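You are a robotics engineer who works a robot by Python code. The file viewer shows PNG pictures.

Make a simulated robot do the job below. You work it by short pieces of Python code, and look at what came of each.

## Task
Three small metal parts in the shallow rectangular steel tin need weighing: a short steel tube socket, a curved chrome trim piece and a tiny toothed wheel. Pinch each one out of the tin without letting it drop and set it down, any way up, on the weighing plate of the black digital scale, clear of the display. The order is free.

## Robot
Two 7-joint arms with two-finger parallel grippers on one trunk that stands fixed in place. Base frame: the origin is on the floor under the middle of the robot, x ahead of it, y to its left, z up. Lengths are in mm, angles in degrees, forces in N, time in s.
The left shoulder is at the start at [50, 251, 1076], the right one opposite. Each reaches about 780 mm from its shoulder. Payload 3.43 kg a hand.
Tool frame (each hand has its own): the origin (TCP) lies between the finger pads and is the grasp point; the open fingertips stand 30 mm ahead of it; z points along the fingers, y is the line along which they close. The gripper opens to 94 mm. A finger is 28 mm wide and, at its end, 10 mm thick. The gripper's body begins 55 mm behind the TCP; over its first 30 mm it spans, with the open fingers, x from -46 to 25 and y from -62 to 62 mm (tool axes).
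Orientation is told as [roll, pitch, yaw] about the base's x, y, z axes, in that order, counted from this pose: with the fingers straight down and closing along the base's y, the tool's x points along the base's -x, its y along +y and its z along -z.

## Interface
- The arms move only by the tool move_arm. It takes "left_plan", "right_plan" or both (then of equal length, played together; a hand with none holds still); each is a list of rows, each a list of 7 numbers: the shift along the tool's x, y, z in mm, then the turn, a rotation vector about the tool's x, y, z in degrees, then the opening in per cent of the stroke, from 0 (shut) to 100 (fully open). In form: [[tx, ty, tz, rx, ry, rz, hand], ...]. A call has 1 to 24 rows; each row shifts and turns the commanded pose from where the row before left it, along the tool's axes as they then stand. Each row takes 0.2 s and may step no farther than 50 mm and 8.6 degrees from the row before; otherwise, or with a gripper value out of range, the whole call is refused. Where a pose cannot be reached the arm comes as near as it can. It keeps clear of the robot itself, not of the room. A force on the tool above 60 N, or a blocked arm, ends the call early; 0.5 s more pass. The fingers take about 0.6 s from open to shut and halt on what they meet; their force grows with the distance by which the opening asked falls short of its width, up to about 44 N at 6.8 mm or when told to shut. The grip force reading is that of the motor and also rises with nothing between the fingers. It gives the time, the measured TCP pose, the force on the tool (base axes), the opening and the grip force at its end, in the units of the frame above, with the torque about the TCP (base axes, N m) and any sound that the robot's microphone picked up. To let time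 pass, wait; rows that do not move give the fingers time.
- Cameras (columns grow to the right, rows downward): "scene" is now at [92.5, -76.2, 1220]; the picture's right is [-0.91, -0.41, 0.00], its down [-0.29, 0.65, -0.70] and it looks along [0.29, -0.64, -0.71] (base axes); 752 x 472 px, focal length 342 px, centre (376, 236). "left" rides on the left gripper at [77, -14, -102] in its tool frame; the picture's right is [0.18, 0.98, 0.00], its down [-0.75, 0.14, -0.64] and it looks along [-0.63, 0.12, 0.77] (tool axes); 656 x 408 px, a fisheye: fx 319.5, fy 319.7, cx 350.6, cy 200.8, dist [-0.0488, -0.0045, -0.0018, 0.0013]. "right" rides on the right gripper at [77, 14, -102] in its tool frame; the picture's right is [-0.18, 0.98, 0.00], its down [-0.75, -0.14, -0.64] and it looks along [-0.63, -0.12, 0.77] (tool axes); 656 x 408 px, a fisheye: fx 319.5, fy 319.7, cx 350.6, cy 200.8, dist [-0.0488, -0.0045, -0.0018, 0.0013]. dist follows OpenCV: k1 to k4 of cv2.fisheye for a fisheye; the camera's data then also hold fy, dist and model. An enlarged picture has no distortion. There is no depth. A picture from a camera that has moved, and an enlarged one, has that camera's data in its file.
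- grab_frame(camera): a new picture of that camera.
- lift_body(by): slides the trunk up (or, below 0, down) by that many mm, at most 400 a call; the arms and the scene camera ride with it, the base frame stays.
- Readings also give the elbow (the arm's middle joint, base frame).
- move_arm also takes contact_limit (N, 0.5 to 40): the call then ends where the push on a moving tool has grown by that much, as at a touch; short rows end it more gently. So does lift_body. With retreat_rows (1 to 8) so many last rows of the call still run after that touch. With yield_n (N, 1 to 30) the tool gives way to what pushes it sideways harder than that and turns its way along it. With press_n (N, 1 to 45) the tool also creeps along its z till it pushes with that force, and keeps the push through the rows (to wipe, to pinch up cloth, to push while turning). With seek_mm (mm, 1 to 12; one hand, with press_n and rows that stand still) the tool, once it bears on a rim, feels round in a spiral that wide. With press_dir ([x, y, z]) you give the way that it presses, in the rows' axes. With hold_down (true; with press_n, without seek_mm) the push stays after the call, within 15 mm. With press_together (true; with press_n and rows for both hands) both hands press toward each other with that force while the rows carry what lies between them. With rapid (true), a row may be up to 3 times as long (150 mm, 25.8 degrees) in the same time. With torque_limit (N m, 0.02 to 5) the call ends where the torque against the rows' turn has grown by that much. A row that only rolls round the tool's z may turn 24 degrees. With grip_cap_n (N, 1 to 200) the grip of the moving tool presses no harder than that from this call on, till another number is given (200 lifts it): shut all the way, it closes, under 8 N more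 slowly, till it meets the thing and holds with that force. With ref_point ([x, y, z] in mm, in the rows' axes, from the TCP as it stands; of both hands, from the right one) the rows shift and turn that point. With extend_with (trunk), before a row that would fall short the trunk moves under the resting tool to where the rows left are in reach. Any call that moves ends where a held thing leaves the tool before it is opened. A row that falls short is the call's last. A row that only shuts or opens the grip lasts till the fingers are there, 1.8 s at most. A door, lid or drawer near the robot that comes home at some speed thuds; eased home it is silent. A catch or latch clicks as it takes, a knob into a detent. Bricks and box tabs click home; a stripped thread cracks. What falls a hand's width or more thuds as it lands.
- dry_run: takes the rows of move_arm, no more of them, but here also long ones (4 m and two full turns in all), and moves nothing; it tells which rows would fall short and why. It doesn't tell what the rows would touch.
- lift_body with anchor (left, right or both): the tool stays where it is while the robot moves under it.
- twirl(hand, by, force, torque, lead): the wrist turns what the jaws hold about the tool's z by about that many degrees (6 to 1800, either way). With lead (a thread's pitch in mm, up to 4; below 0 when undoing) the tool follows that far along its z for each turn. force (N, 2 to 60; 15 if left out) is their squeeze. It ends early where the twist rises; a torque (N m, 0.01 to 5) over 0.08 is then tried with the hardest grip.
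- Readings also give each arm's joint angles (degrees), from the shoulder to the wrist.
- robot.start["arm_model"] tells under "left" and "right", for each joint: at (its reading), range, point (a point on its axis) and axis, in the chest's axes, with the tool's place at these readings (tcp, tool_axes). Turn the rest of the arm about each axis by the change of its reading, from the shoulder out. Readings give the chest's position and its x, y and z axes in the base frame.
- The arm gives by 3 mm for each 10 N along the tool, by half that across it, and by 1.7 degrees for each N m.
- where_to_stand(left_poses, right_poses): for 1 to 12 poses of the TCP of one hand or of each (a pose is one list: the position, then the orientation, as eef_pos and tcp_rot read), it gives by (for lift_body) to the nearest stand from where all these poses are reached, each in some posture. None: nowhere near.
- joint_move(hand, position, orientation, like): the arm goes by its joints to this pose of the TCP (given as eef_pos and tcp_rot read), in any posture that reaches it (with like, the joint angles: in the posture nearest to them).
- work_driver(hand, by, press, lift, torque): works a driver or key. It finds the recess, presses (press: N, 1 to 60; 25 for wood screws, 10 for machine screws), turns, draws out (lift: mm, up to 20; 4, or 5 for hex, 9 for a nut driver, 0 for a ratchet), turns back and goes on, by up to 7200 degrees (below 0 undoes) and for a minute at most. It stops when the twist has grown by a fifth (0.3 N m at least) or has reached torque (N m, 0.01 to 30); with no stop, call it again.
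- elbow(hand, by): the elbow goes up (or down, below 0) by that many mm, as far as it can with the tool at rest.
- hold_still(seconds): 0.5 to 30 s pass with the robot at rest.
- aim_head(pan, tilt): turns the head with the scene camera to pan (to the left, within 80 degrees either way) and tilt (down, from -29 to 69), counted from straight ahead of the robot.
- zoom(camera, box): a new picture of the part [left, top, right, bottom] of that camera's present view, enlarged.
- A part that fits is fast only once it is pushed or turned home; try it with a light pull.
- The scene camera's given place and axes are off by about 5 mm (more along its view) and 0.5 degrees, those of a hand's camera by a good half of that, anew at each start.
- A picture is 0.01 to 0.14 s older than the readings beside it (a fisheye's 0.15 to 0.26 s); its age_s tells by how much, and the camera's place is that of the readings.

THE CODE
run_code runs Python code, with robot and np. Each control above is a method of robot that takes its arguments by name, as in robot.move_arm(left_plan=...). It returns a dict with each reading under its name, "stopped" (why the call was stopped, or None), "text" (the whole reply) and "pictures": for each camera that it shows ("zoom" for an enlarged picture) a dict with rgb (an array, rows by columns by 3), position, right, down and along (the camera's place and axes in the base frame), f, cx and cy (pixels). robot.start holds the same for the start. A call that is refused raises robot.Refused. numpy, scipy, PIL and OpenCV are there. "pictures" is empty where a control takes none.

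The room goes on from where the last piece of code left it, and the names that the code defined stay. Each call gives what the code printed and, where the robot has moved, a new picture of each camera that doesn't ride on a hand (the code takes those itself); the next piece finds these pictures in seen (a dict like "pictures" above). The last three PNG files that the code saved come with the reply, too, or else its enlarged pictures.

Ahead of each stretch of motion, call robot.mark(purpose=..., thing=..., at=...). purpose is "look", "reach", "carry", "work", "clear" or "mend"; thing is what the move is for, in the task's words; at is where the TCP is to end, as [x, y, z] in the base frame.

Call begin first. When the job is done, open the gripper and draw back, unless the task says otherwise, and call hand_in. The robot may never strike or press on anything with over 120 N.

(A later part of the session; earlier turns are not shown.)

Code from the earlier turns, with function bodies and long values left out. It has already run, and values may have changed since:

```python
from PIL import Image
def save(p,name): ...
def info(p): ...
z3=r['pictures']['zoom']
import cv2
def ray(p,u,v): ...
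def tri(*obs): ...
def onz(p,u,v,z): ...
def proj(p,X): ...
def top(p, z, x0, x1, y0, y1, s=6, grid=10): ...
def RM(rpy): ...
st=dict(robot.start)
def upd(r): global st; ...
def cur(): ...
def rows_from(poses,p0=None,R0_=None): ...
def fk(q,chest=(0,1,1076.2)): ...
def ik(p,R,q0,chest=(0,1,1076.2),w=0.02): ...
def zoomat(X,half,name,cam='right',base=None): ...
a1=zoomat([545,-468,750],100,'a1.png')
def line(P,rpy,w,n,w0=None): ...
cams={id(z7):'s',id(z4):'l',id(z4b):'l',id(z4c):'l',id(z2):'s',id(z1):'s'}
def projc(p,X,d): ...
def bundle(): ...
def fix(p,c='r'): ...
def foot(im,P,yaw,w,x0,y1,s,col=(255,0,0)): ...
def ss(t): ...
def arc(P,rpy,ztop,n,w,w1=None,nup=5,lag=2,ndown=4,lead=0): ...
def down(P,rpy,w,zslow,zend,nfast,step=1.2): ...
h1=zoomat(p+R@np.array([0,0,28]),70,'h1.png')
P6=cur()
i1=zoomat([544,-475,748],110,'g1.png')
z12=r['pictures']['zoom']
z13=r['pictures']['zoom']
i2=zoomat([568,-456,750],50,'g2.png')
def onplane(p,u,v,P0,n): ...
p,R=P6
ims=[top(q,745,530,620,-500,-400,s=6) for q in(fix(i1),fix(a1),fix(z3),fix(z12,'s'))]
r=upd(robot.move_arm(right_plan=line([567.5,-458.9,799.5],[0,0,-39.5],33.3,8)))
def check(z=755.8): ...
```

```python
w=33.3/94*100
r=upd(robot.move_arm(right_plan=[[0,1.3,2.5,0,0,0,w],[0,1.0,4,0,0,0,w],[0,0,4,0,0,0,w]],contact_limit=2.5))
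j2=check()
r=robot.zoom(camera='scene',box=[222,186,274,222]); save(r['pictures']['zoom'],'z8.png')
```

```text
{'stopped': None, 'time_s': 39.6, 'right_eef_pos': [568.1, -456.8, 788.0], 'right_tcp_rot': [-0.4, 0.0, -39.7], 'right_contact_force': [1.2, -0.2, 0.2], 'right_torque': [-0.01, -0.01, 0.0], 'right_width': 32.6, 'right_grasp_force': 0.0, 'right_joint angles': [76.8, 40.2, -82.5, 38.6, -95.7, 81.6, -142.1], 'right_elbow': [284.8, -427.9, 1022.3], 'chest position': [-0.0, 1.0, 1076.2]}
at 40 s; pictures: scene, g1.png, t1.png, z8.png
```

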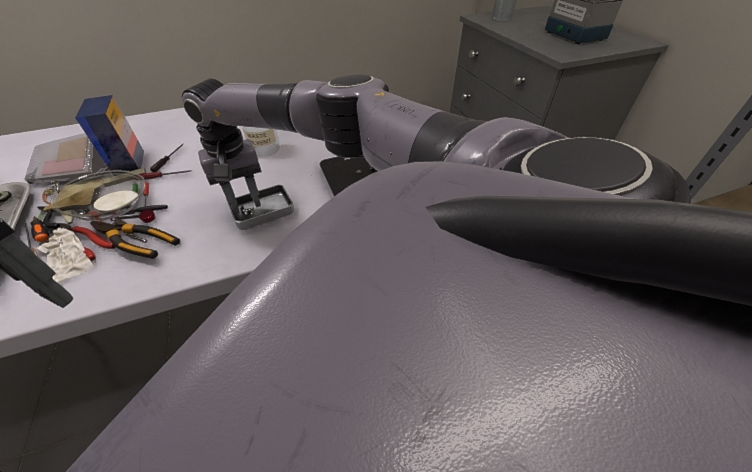

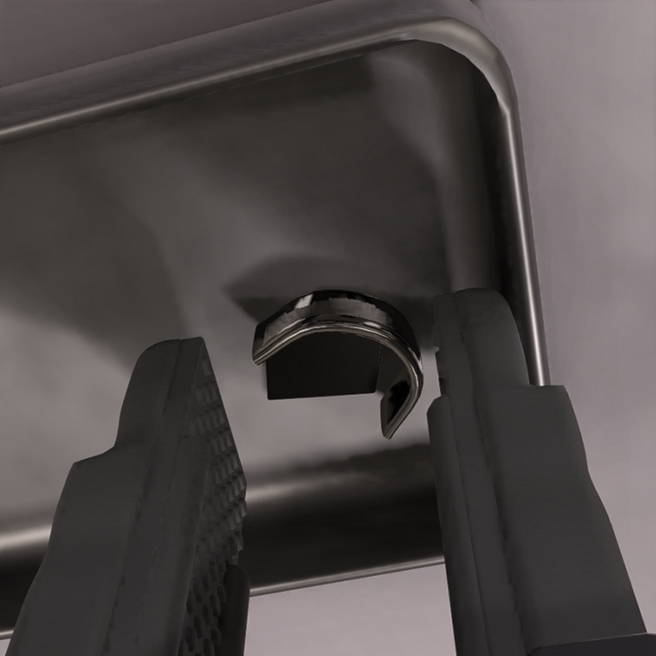

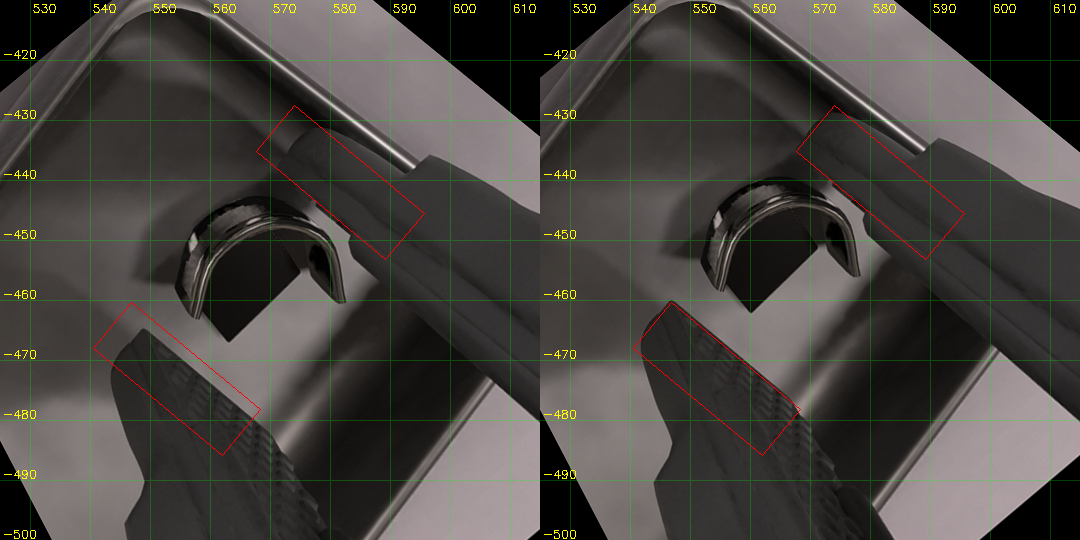

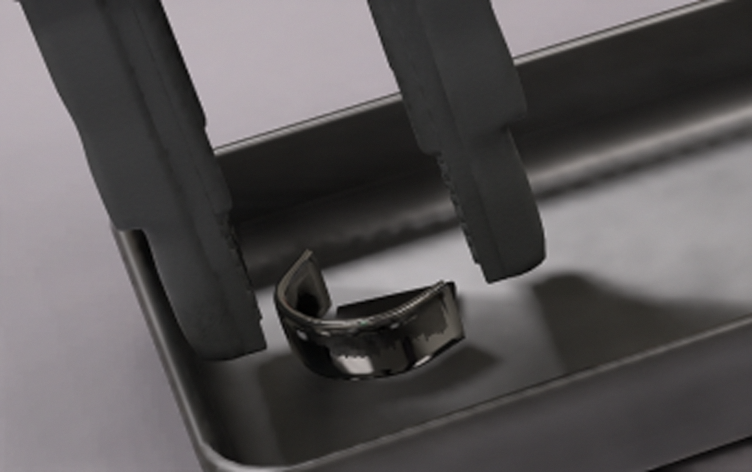

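```python
r=upd(robot.move_arm(right_plan=[[0,-0.3,3.5,0,0,0,w],[0,0,3.5,0,0,0,w],[0,0,2.7,0,0,0,w],[0,0,2,0,0,0,w]],contact_limit=2.5))
if r['right_eef_pos'][2]<778.5:
    r=upd(robot.move_arm(right_plan=[[0,0,0,0,0,0,0]]*3,grip_cap_n=9))
p,R=cur();k1=zoomat(p+R@np.array([0,0,28]),70,'h1.png');zg=p[2]
r=robot.zoom(camera='scene',box=[222,186,274,222]); save(r['pictures']['zoom'],'z8.png')
```

```text
{'stopped': None, 'time_s': 40.7, 'right_eef_pos': [567.2, -457.9, 776.9], 'right_tcp_rot': [-0.3, 0.0, -39.7], 'right_contact_force': [0.3, 0.4, -0.1], 'right_torque': [-0.03, 0.03, 0.02], 'right_width': 32.6, 'right_grasp_force': 0.0, 'right_joint angles': [75.7, 39.2, -82.5, 36.9, -95.6, 80.3, -142.8], 'right_elbow': [286.2, -425.7, 1016.8], 'chest position': [-0.0, 1.0, 1076.2]}
{'stopped': None, 'time_s': 42.9, 'right_eef_pos': [567.0, -458.0, 776.9], 'right_tcp_rot': [-0.3, -0.1, -39.7], 'right_contact_force': [-0.9, -0.5, 0.8], 'right_mean force': [-0.01, -0.04, 0.12], 'right_torque': [-0.01, -0.01, -0.01], 'right_width': 15.7, 'right_grasp_force': 7.6, 'right_joint angles': [75.7, 39.3, -82.5, 37.1, -95.6, 80.3, -142.7], 'right_elbow': [287.1, -425.0, 1016.8], 'chest position': [-0.0, 1.0, 1076.2]}
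at 43 s; pictures: scene, h1.png, z8.png
```

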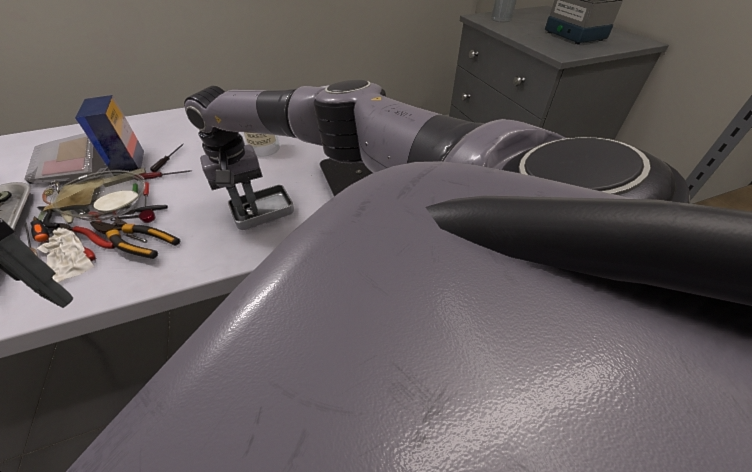

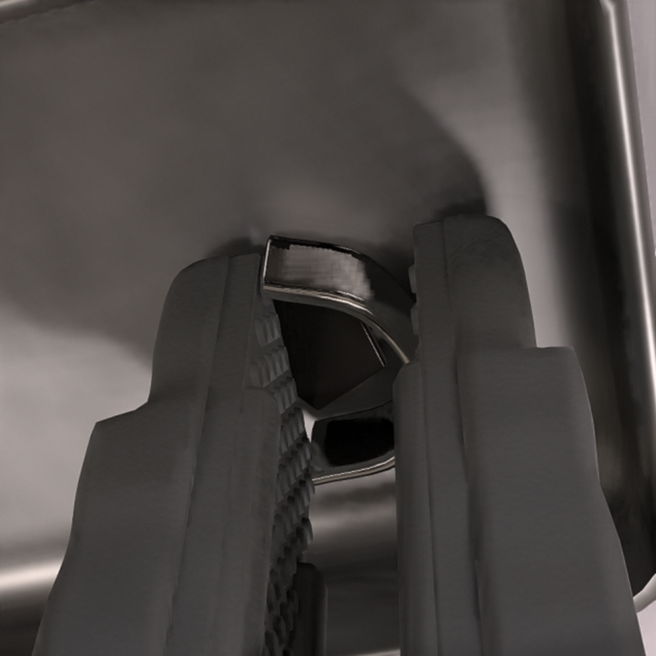

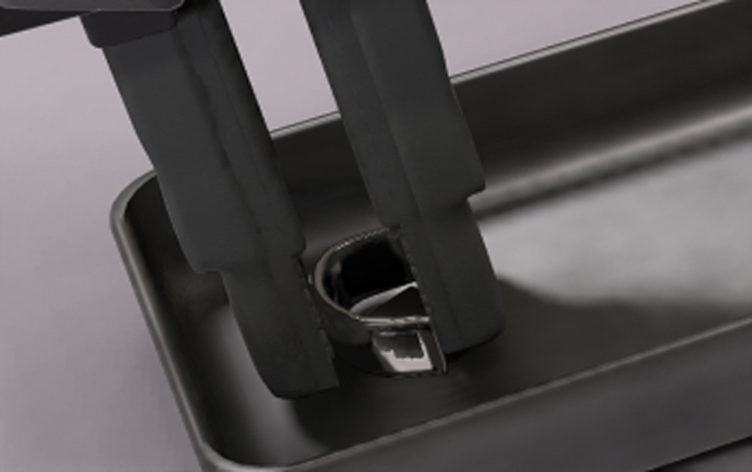

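```python
p,R=cur()
k2=zoomat(p+R@np.array([4,-2,24]),36,'h1.png')
k3=zoomat(p+R@np.array([4,-2,24]),14,'z8.png',cam='scene')
k4=zoomat(p+R@np.array([4,-2,24]),14,'z9.png',cam='left')
for n,uv,z in[('A top',(262,291),755.8),('A bot',(271,237),744.7),('B top',(313,481),755.8),('B bot',(316,421),744.7),('tabc',(384,367),746),('tabc2',(318,409),746)]:
    print(n,(R.T@(onz(fix(k1),*uv,z)-p)).round(1))
r=robot.grab_frame(camera='right');print(r['text'])
```

```text
A top [12.3 -4.6 21.1]
A bot [12.8 -4.3 32.2]
B top [-12.6  -4.6  21.1]
B bot [-11.9  -4.4  32.2]
tabc [-5.1  5.1 30.9]
tabc2 [-9.4 -3.6 30.9]
taken
at 43 s; pictures: h1.png, z8.png, z9.png
```

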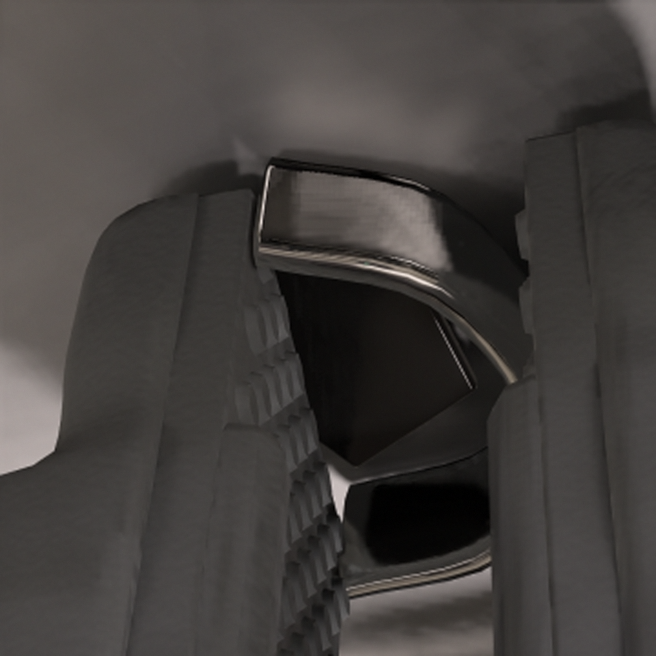

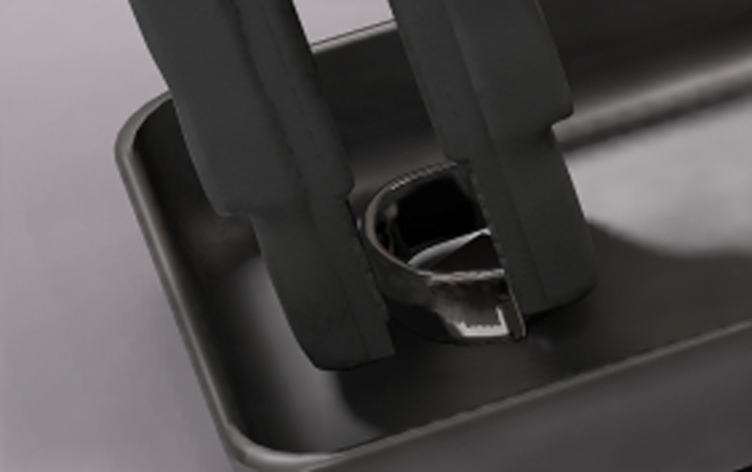

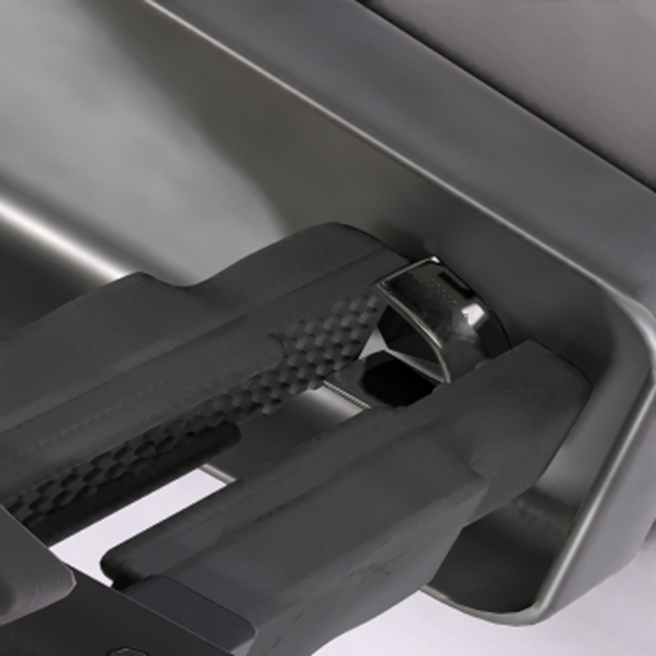

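```python
K2,K3,K4=fix(k2),fix(k3,'s'),fix(k4,'l')
def T(*o):
    X,e=tri(*o);return (R.T@(X-p)).round(1),e
print('A top',T((K2,257,254),(K3,511,275),(K4,376,286)))
print('A bot',T((K2,272,159),(K3,524,337),(K4,436,258)))
print('right pad corner',T((K2,527,138),(K3,394,355),(K4,526,340)))
print('left pad corner',(R.T@(onz(K2,252,190,p[2]-30.4)-p)).round(1),'right',(R.T@(onz(K2,527,138,p[2]-30.4)-p)).round(1))
print('B bot',T((K2,350,484),(K4,360,358)))
print('tab corner',T((K2,357,466),(K3,486,232)),T((K2,476,390),(K3,409,268)))
ims=[]
for K in(K2,K3,K4):
    im=np.clip(K['rgb'].astype(float)*1.7,0,255).astype('u1').copy()
    for sy in(1,-1):
        pts=[proj(K,p+R@np.array(c)) for c in[(14,sy*8,0),(14,sy*8,30.4),(-14,sy*8,30.4),(-14,sy*8,0)]]
        cv2.polylines(im,[np.array(pts,np.int32)],False,(255,0,0),1)
    ims.append(im)
for i,im in enumerate(ims):Image.fromarray(im).save(f'o{i}.png')
```

```text
A top (array([11.6, -6.3, 22.4]), [1.4, 0.7, 1.0])
A bot (array([13. , -5.4, 31.9]), [1.2, 0.5, 0.8])
right pad corner (array([14.1, 10.5, 27. ]), [1.4, 0.9, 1.1])
left pad corner [11.9 -5.6 30.4] right [12.2 11.7 30.3]
B bot (array([-3.7, -3.4, 20.6]), [1.0, 1.0])
tab corner (array([-11.7,  -4.9,  33.5]), [0.9, 0.9]) (array([-4.7,  5.3, 29.9]), [0.3, 0.3])
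at 43 s; pictures: o0.png, o1.png, o2.png
```

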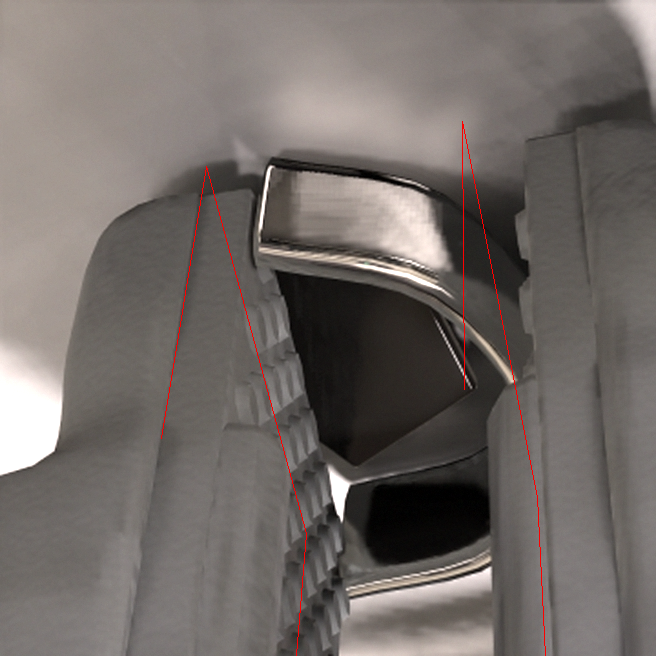

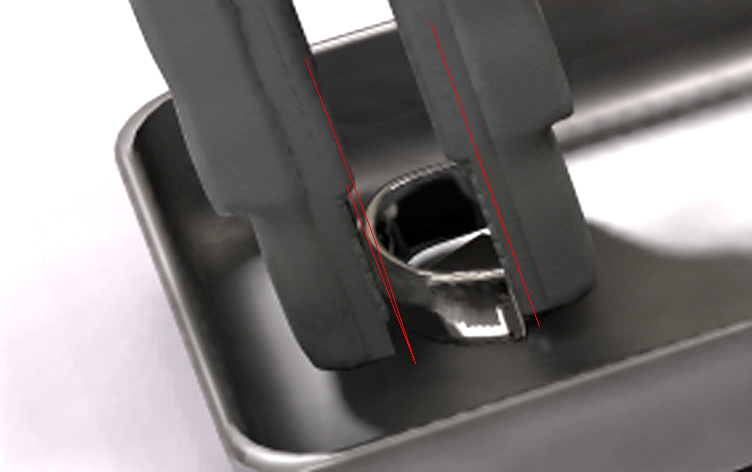

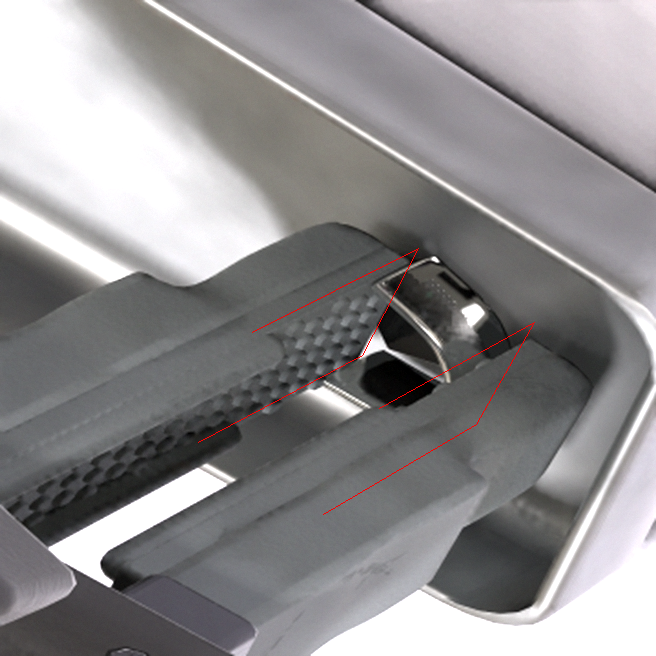

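```python
print((R.T@(np.array(k2['position'])-p)).round(1),(R.T@(np.array(k1['position'])-p)).round(1))
robot.mark(purpose='carry',thing='curved chrome trim piece',at=[428,-628,789.5])
r=upd(robot.move_arm(right_plan=[[0,0,-2,0,0,0,0],[0,0,-4,0,0,0,0]]))
p,R=cur()
k5=zoomat(p+R@np.array([4,-2,24]),36,'h1.png')
k6=zoomat(p+R@np.array([4,-2,24]),14,'z8.png',cam='scene')
```

```text
[  77.4   16.7 -101.6] [  77.4   16.7 -101.6]
{'stopped': None, 'time_s': 43.6, 'right_eef_pos': [568.2, -455.7, 782.7], 'right_tcp_rot': [-0.3, -0.1, -39.7], 'right_contact_force': [0.7, 0.7, 0.0], 'right_torque': [0.0, 0.0, -0.02], 'right_width': 15.7, 'right_grasp_force': 7.8, 'right_joint angles': [76.2, 39.7, -82.5, 37.8, -95.7, 80.8, -142.3], 'right_elbow': [283.8, -424.6, 1022.2], 'chest position': [-0.0, 1.0, 1076.2]}
at 44 s; pictures: scene, h1.png, z8.png
```

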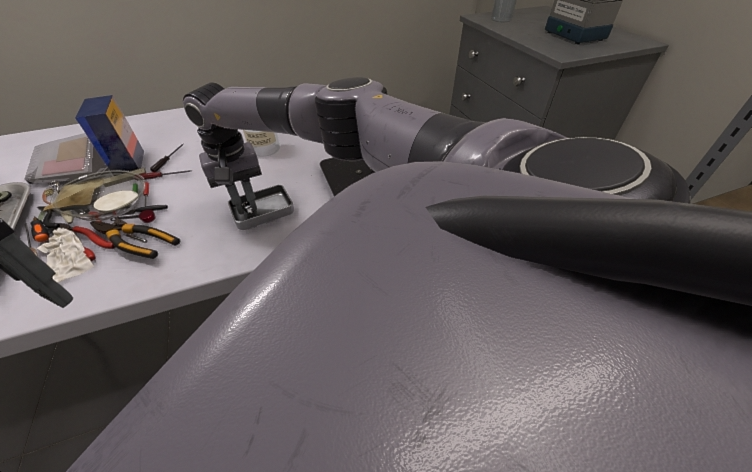

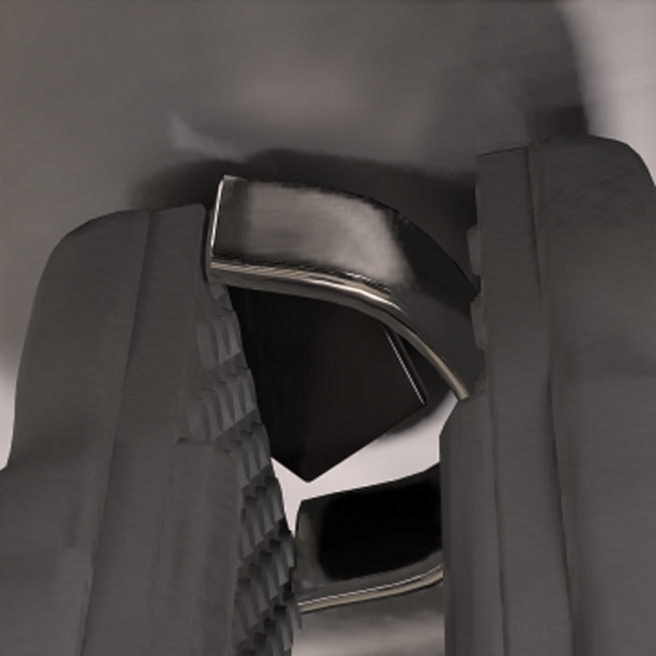

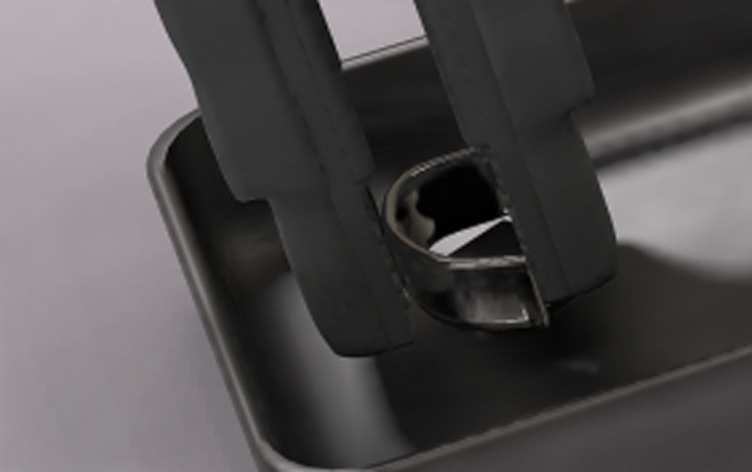

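```python
robot.mark(purpose='carry',thing='curved chrome trim piece',at=[422,-625,789.5])
r=upd(robot.move_arm(right_plan=arc([422,-625,812],[0,0,-85],830,17,0,nup=5,lag=3,ndown=5,lead=1)))
R5=robot.grab_frame(camera='right')['pictures']['right'];save(R5,'r3.png')
p,R=cur()
m1=zoomat([415,-640,757],130,'h1.png')
im=top(fix(m1),757.5,340,500,-720,-560,s=5,grid=20);foot(im,p,st['right_tcp_rot'][2],30,340,-560,5);Image.fromarray(im).save('t1.png')
```

```text
{'stopped': None, 'time_s': 47.4, 'right_eef_pos': [420.7, -626.7, 810.9], 'right_tcp_rot': [0.3, 0.3, -84.7], 'right_contact_force': [0.5, 0.7, 0.3], 'right_torque': [0.01, 0.01, -0.03], 'right_width': 15.7, 'right_grasp_force': 7.8, 'right_joint angles': [71.8, 72.8, -79.7, 57.1, -90.2, 80.9, -111.5], 'right_elbow': [153.5, -530.7, 1047.4], 'chest position': [-0.0, 1.0, 1076.2]}
at 47 s; pictures: scene, r3.png, h1.png, t1.png
```

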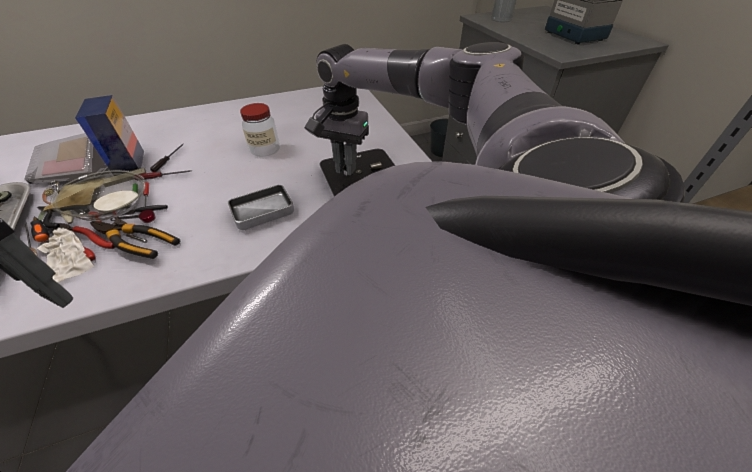

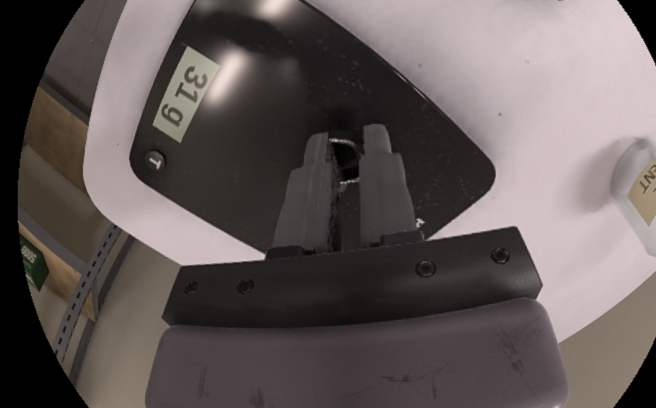

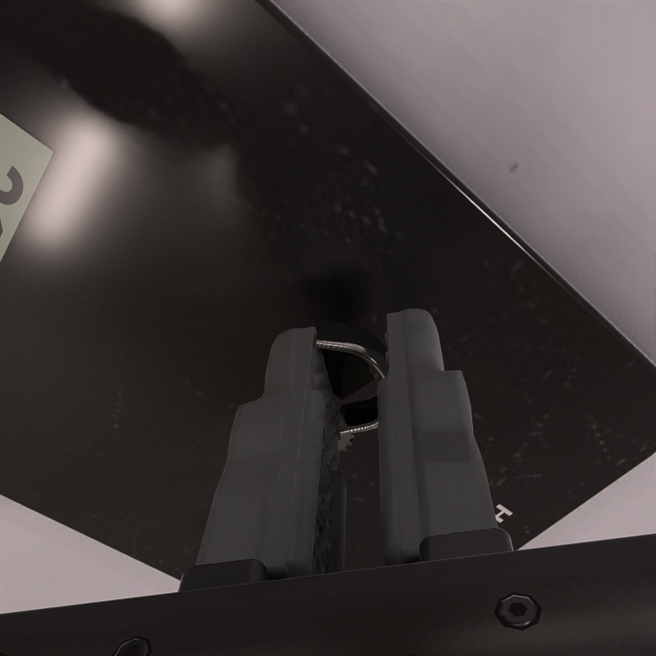

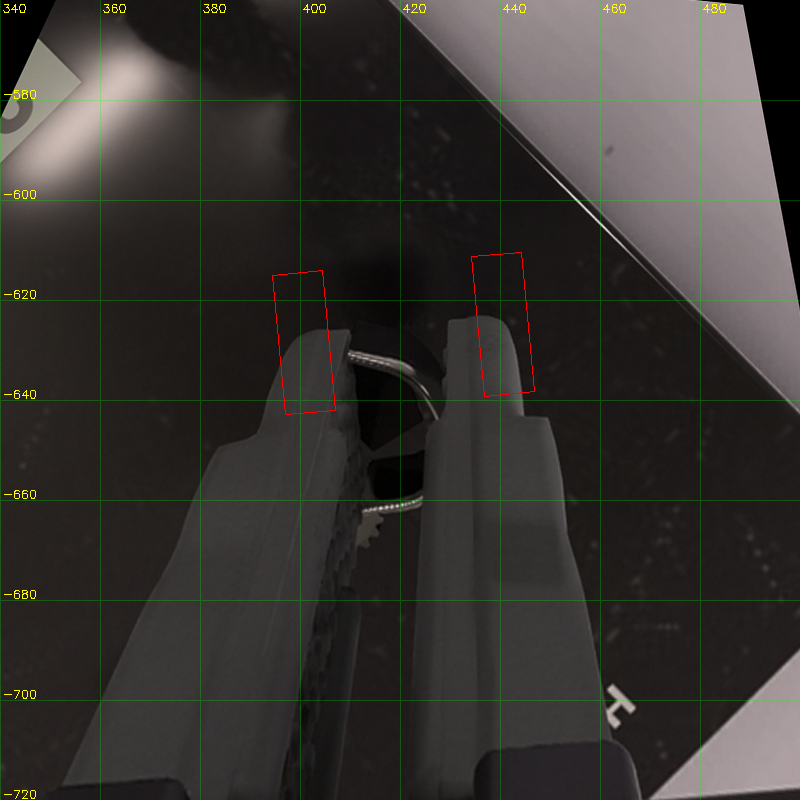

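```python
r=upd(robot.move_arm(right_plan=[[0,0,5,0,0,0,0]]*2+[[0,0,4.5,0,0,0,0],[0,0,3,0,0,0,0]]+[[0,0,1,0,0,0,0]]*10,contact_limit=2))
R6=robot.grab_frame(camera='right')['pictures']['right'];save(R6,'r3.png')
p,R=cur();m2=zoomat(p+R@np.array([0,0,26]),55,'h1.png')
```

```text
{'stopped': "stopped in row 8 (right hand): the force on the tool changed by as much as was asked; the commanded pose now lies on the row's line, as far along as the tool got", 'time_s': 49.5, 'right_eef_pos': [420.2, -627.0, 792.5], 'right_tcp_rot': [0.4, 0.3, -84.6], 'right_contact_force': [0.1, -0.2, 0.7], 'right_torque': [-0.01, 0.03, 0.01], 'right_width': 15.7, 'right_grasp_force': 7.9, 'right_joint angles': [69.3, 71.8, -80.0, 55.6, -89.4, 78.2, -112.2], 'right_elbow': [155.3, -532.7, 1038.9], 'chest position': [-0.0, 1.0, 1076.2]}
at 49 s; pictures: scene, r3.png, h1.png
```

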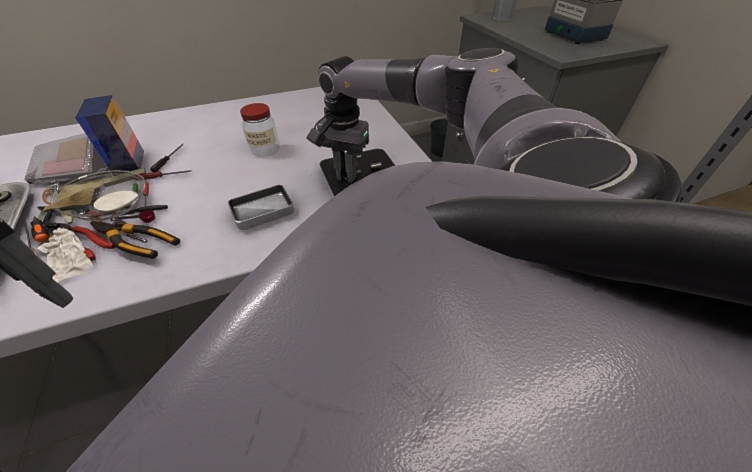

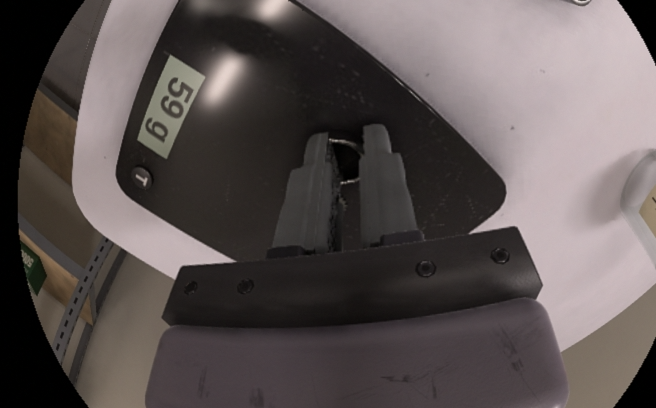

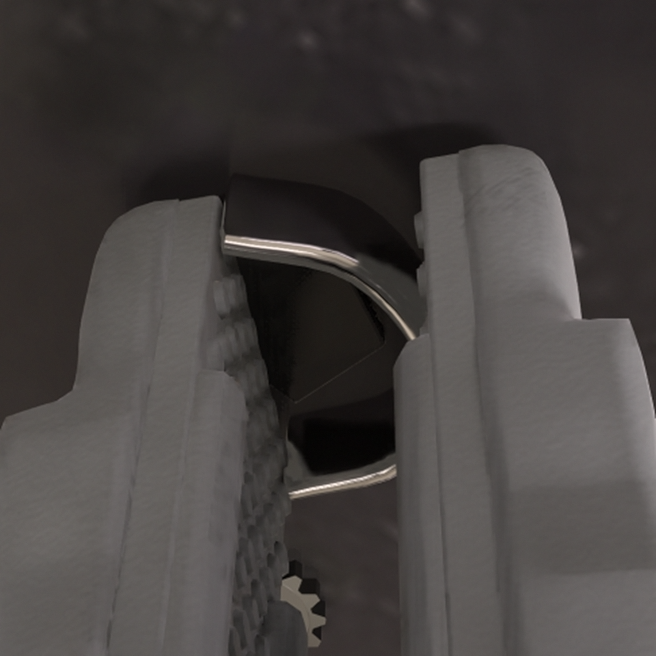

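```python
print((R.T@(np.array(m2['position'])-p)).round(1))
m3=zoomat(p+R@np.array([0,0,26]),14,'z8.png',cam='scene')
m4=zoomat(p+R@np.array([0,0,26]),14,'z9.png',cam='left')
R6=robot.grab_frame(camera='right')['pictures']['right'];save(R6,'r3.png');print((R.T@(np.array(R6['position'])-p)).round(1))
```

```text
[ 77.6  15.7 -99.4]
[ 77.6  15.7 -99.4]
at 49 s; pictures: z8.png, z9.png, r3.png
```

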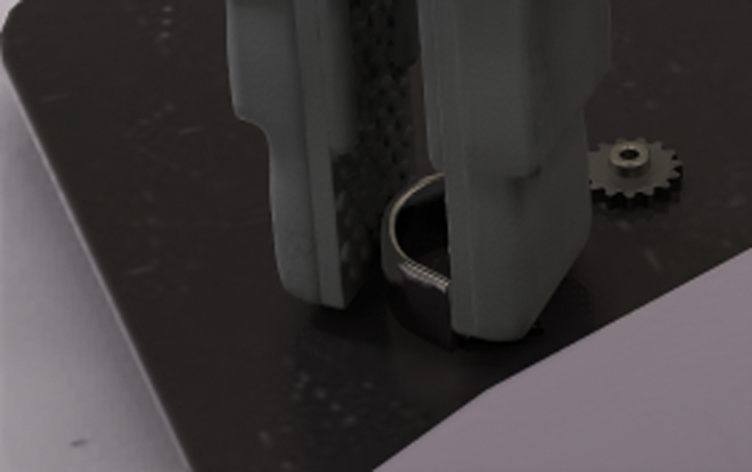

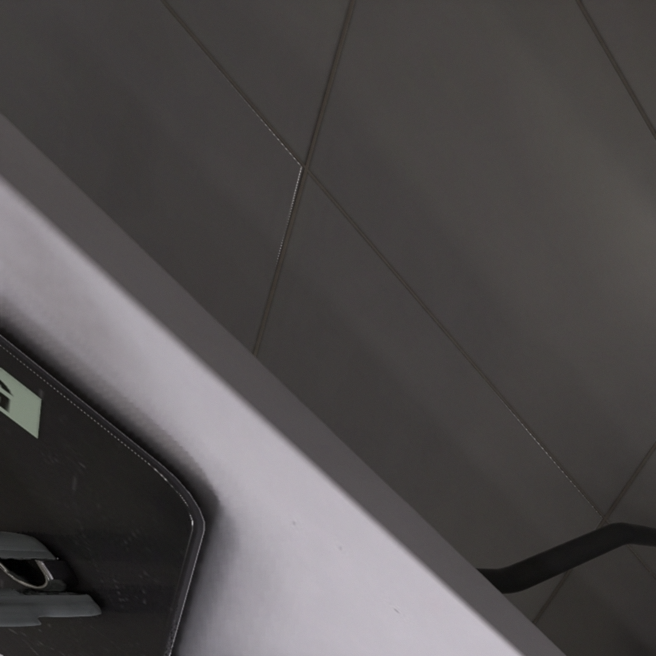

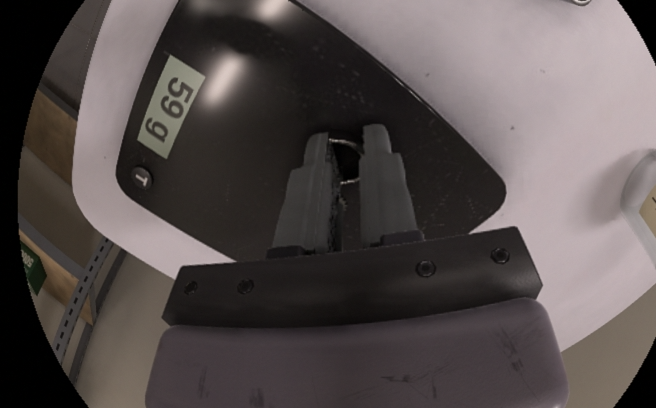

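```python
robot.mark(purpose='clear',thing='curved chrome trim piece',at=[420,-627,900])
r=upd(robot.move_arm(right_plan=[[0,0,0,0,0,0,22],[0,0,0,0,0,0,39],[0,0,-4,0,0,0,39],[0,0,-10,0,0,0,39],[0,0,-17,0,0,0,45],[0,0,-24,0,0,0,70],[0,0,-26,0,0,0,100],[0,0,-20,0,0,0,100],[0,0,-9,0,0,0,100]]))
R7=robot.grab_frame(camera='right')['pictures']['right'];save(R7,'r3.png')
n1=zoomat([385,-640,757],115,'h1.png')
r=robot.zoom(camera='scene',box=[210,130,410,256]); save(r['pictures']['zoom'],'z8.png')
```

```text
{'stopped': None, 'time_s': 52.2, 'right_eef_pos': [420.3, -628.1, 902.4], 'right_tcp_rot': [0.3, 0.1, -85.0], 'right_contact_force': [-1.0, 0.5, 0.7], 'right_torque': [-0.01, 0.0, -0.01], 'right_width': 93.8, 'right_grasp_force': 0.1, 'right_joint angles': [82.0, 74.4, -74.8, 59.3, -95.4, 95.1, -110.6], 'right_elbow': [148.2, -530.1, 1068.9], 'chest position': [-0.0, 1.0, 1076.2]}
at 52 s; pictures: scene, r3.png, h1.png, z8.png
```

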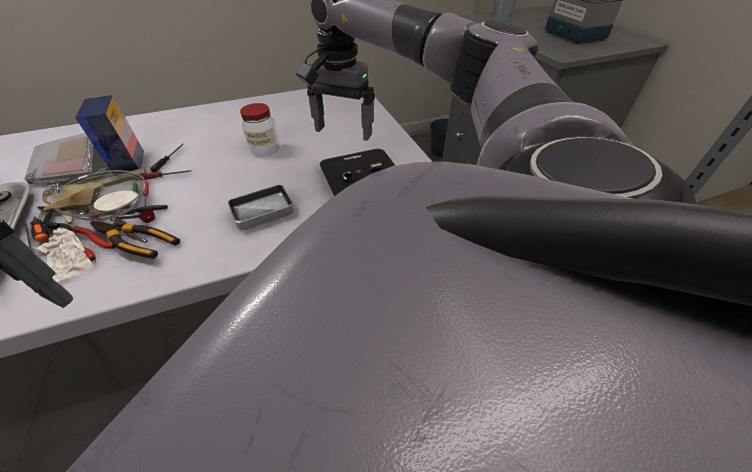

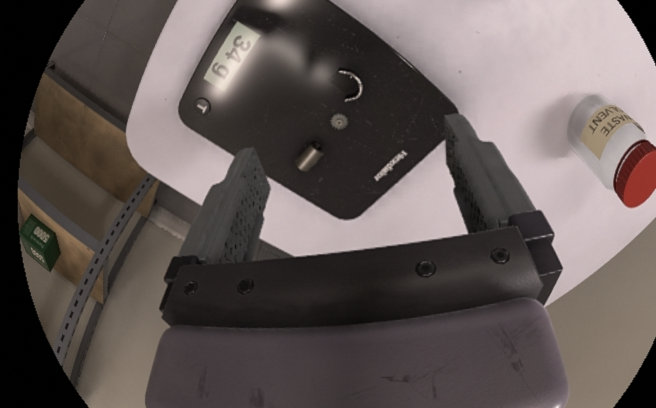

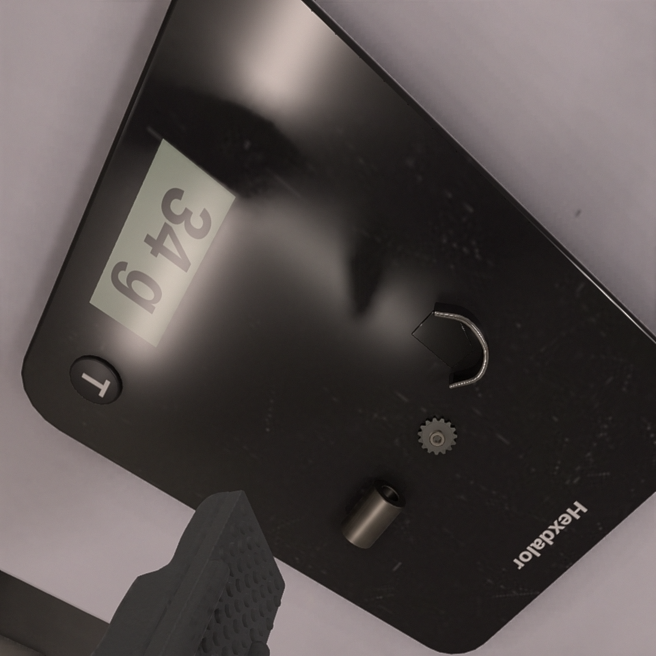

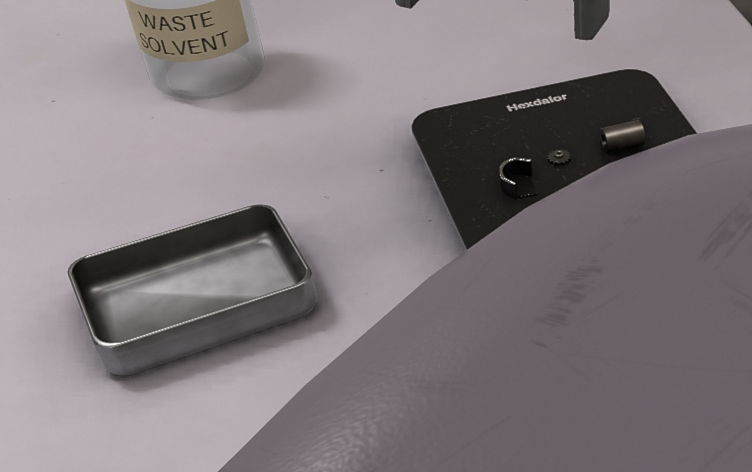

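Request:
hand_in()

```text
Handed in.
```

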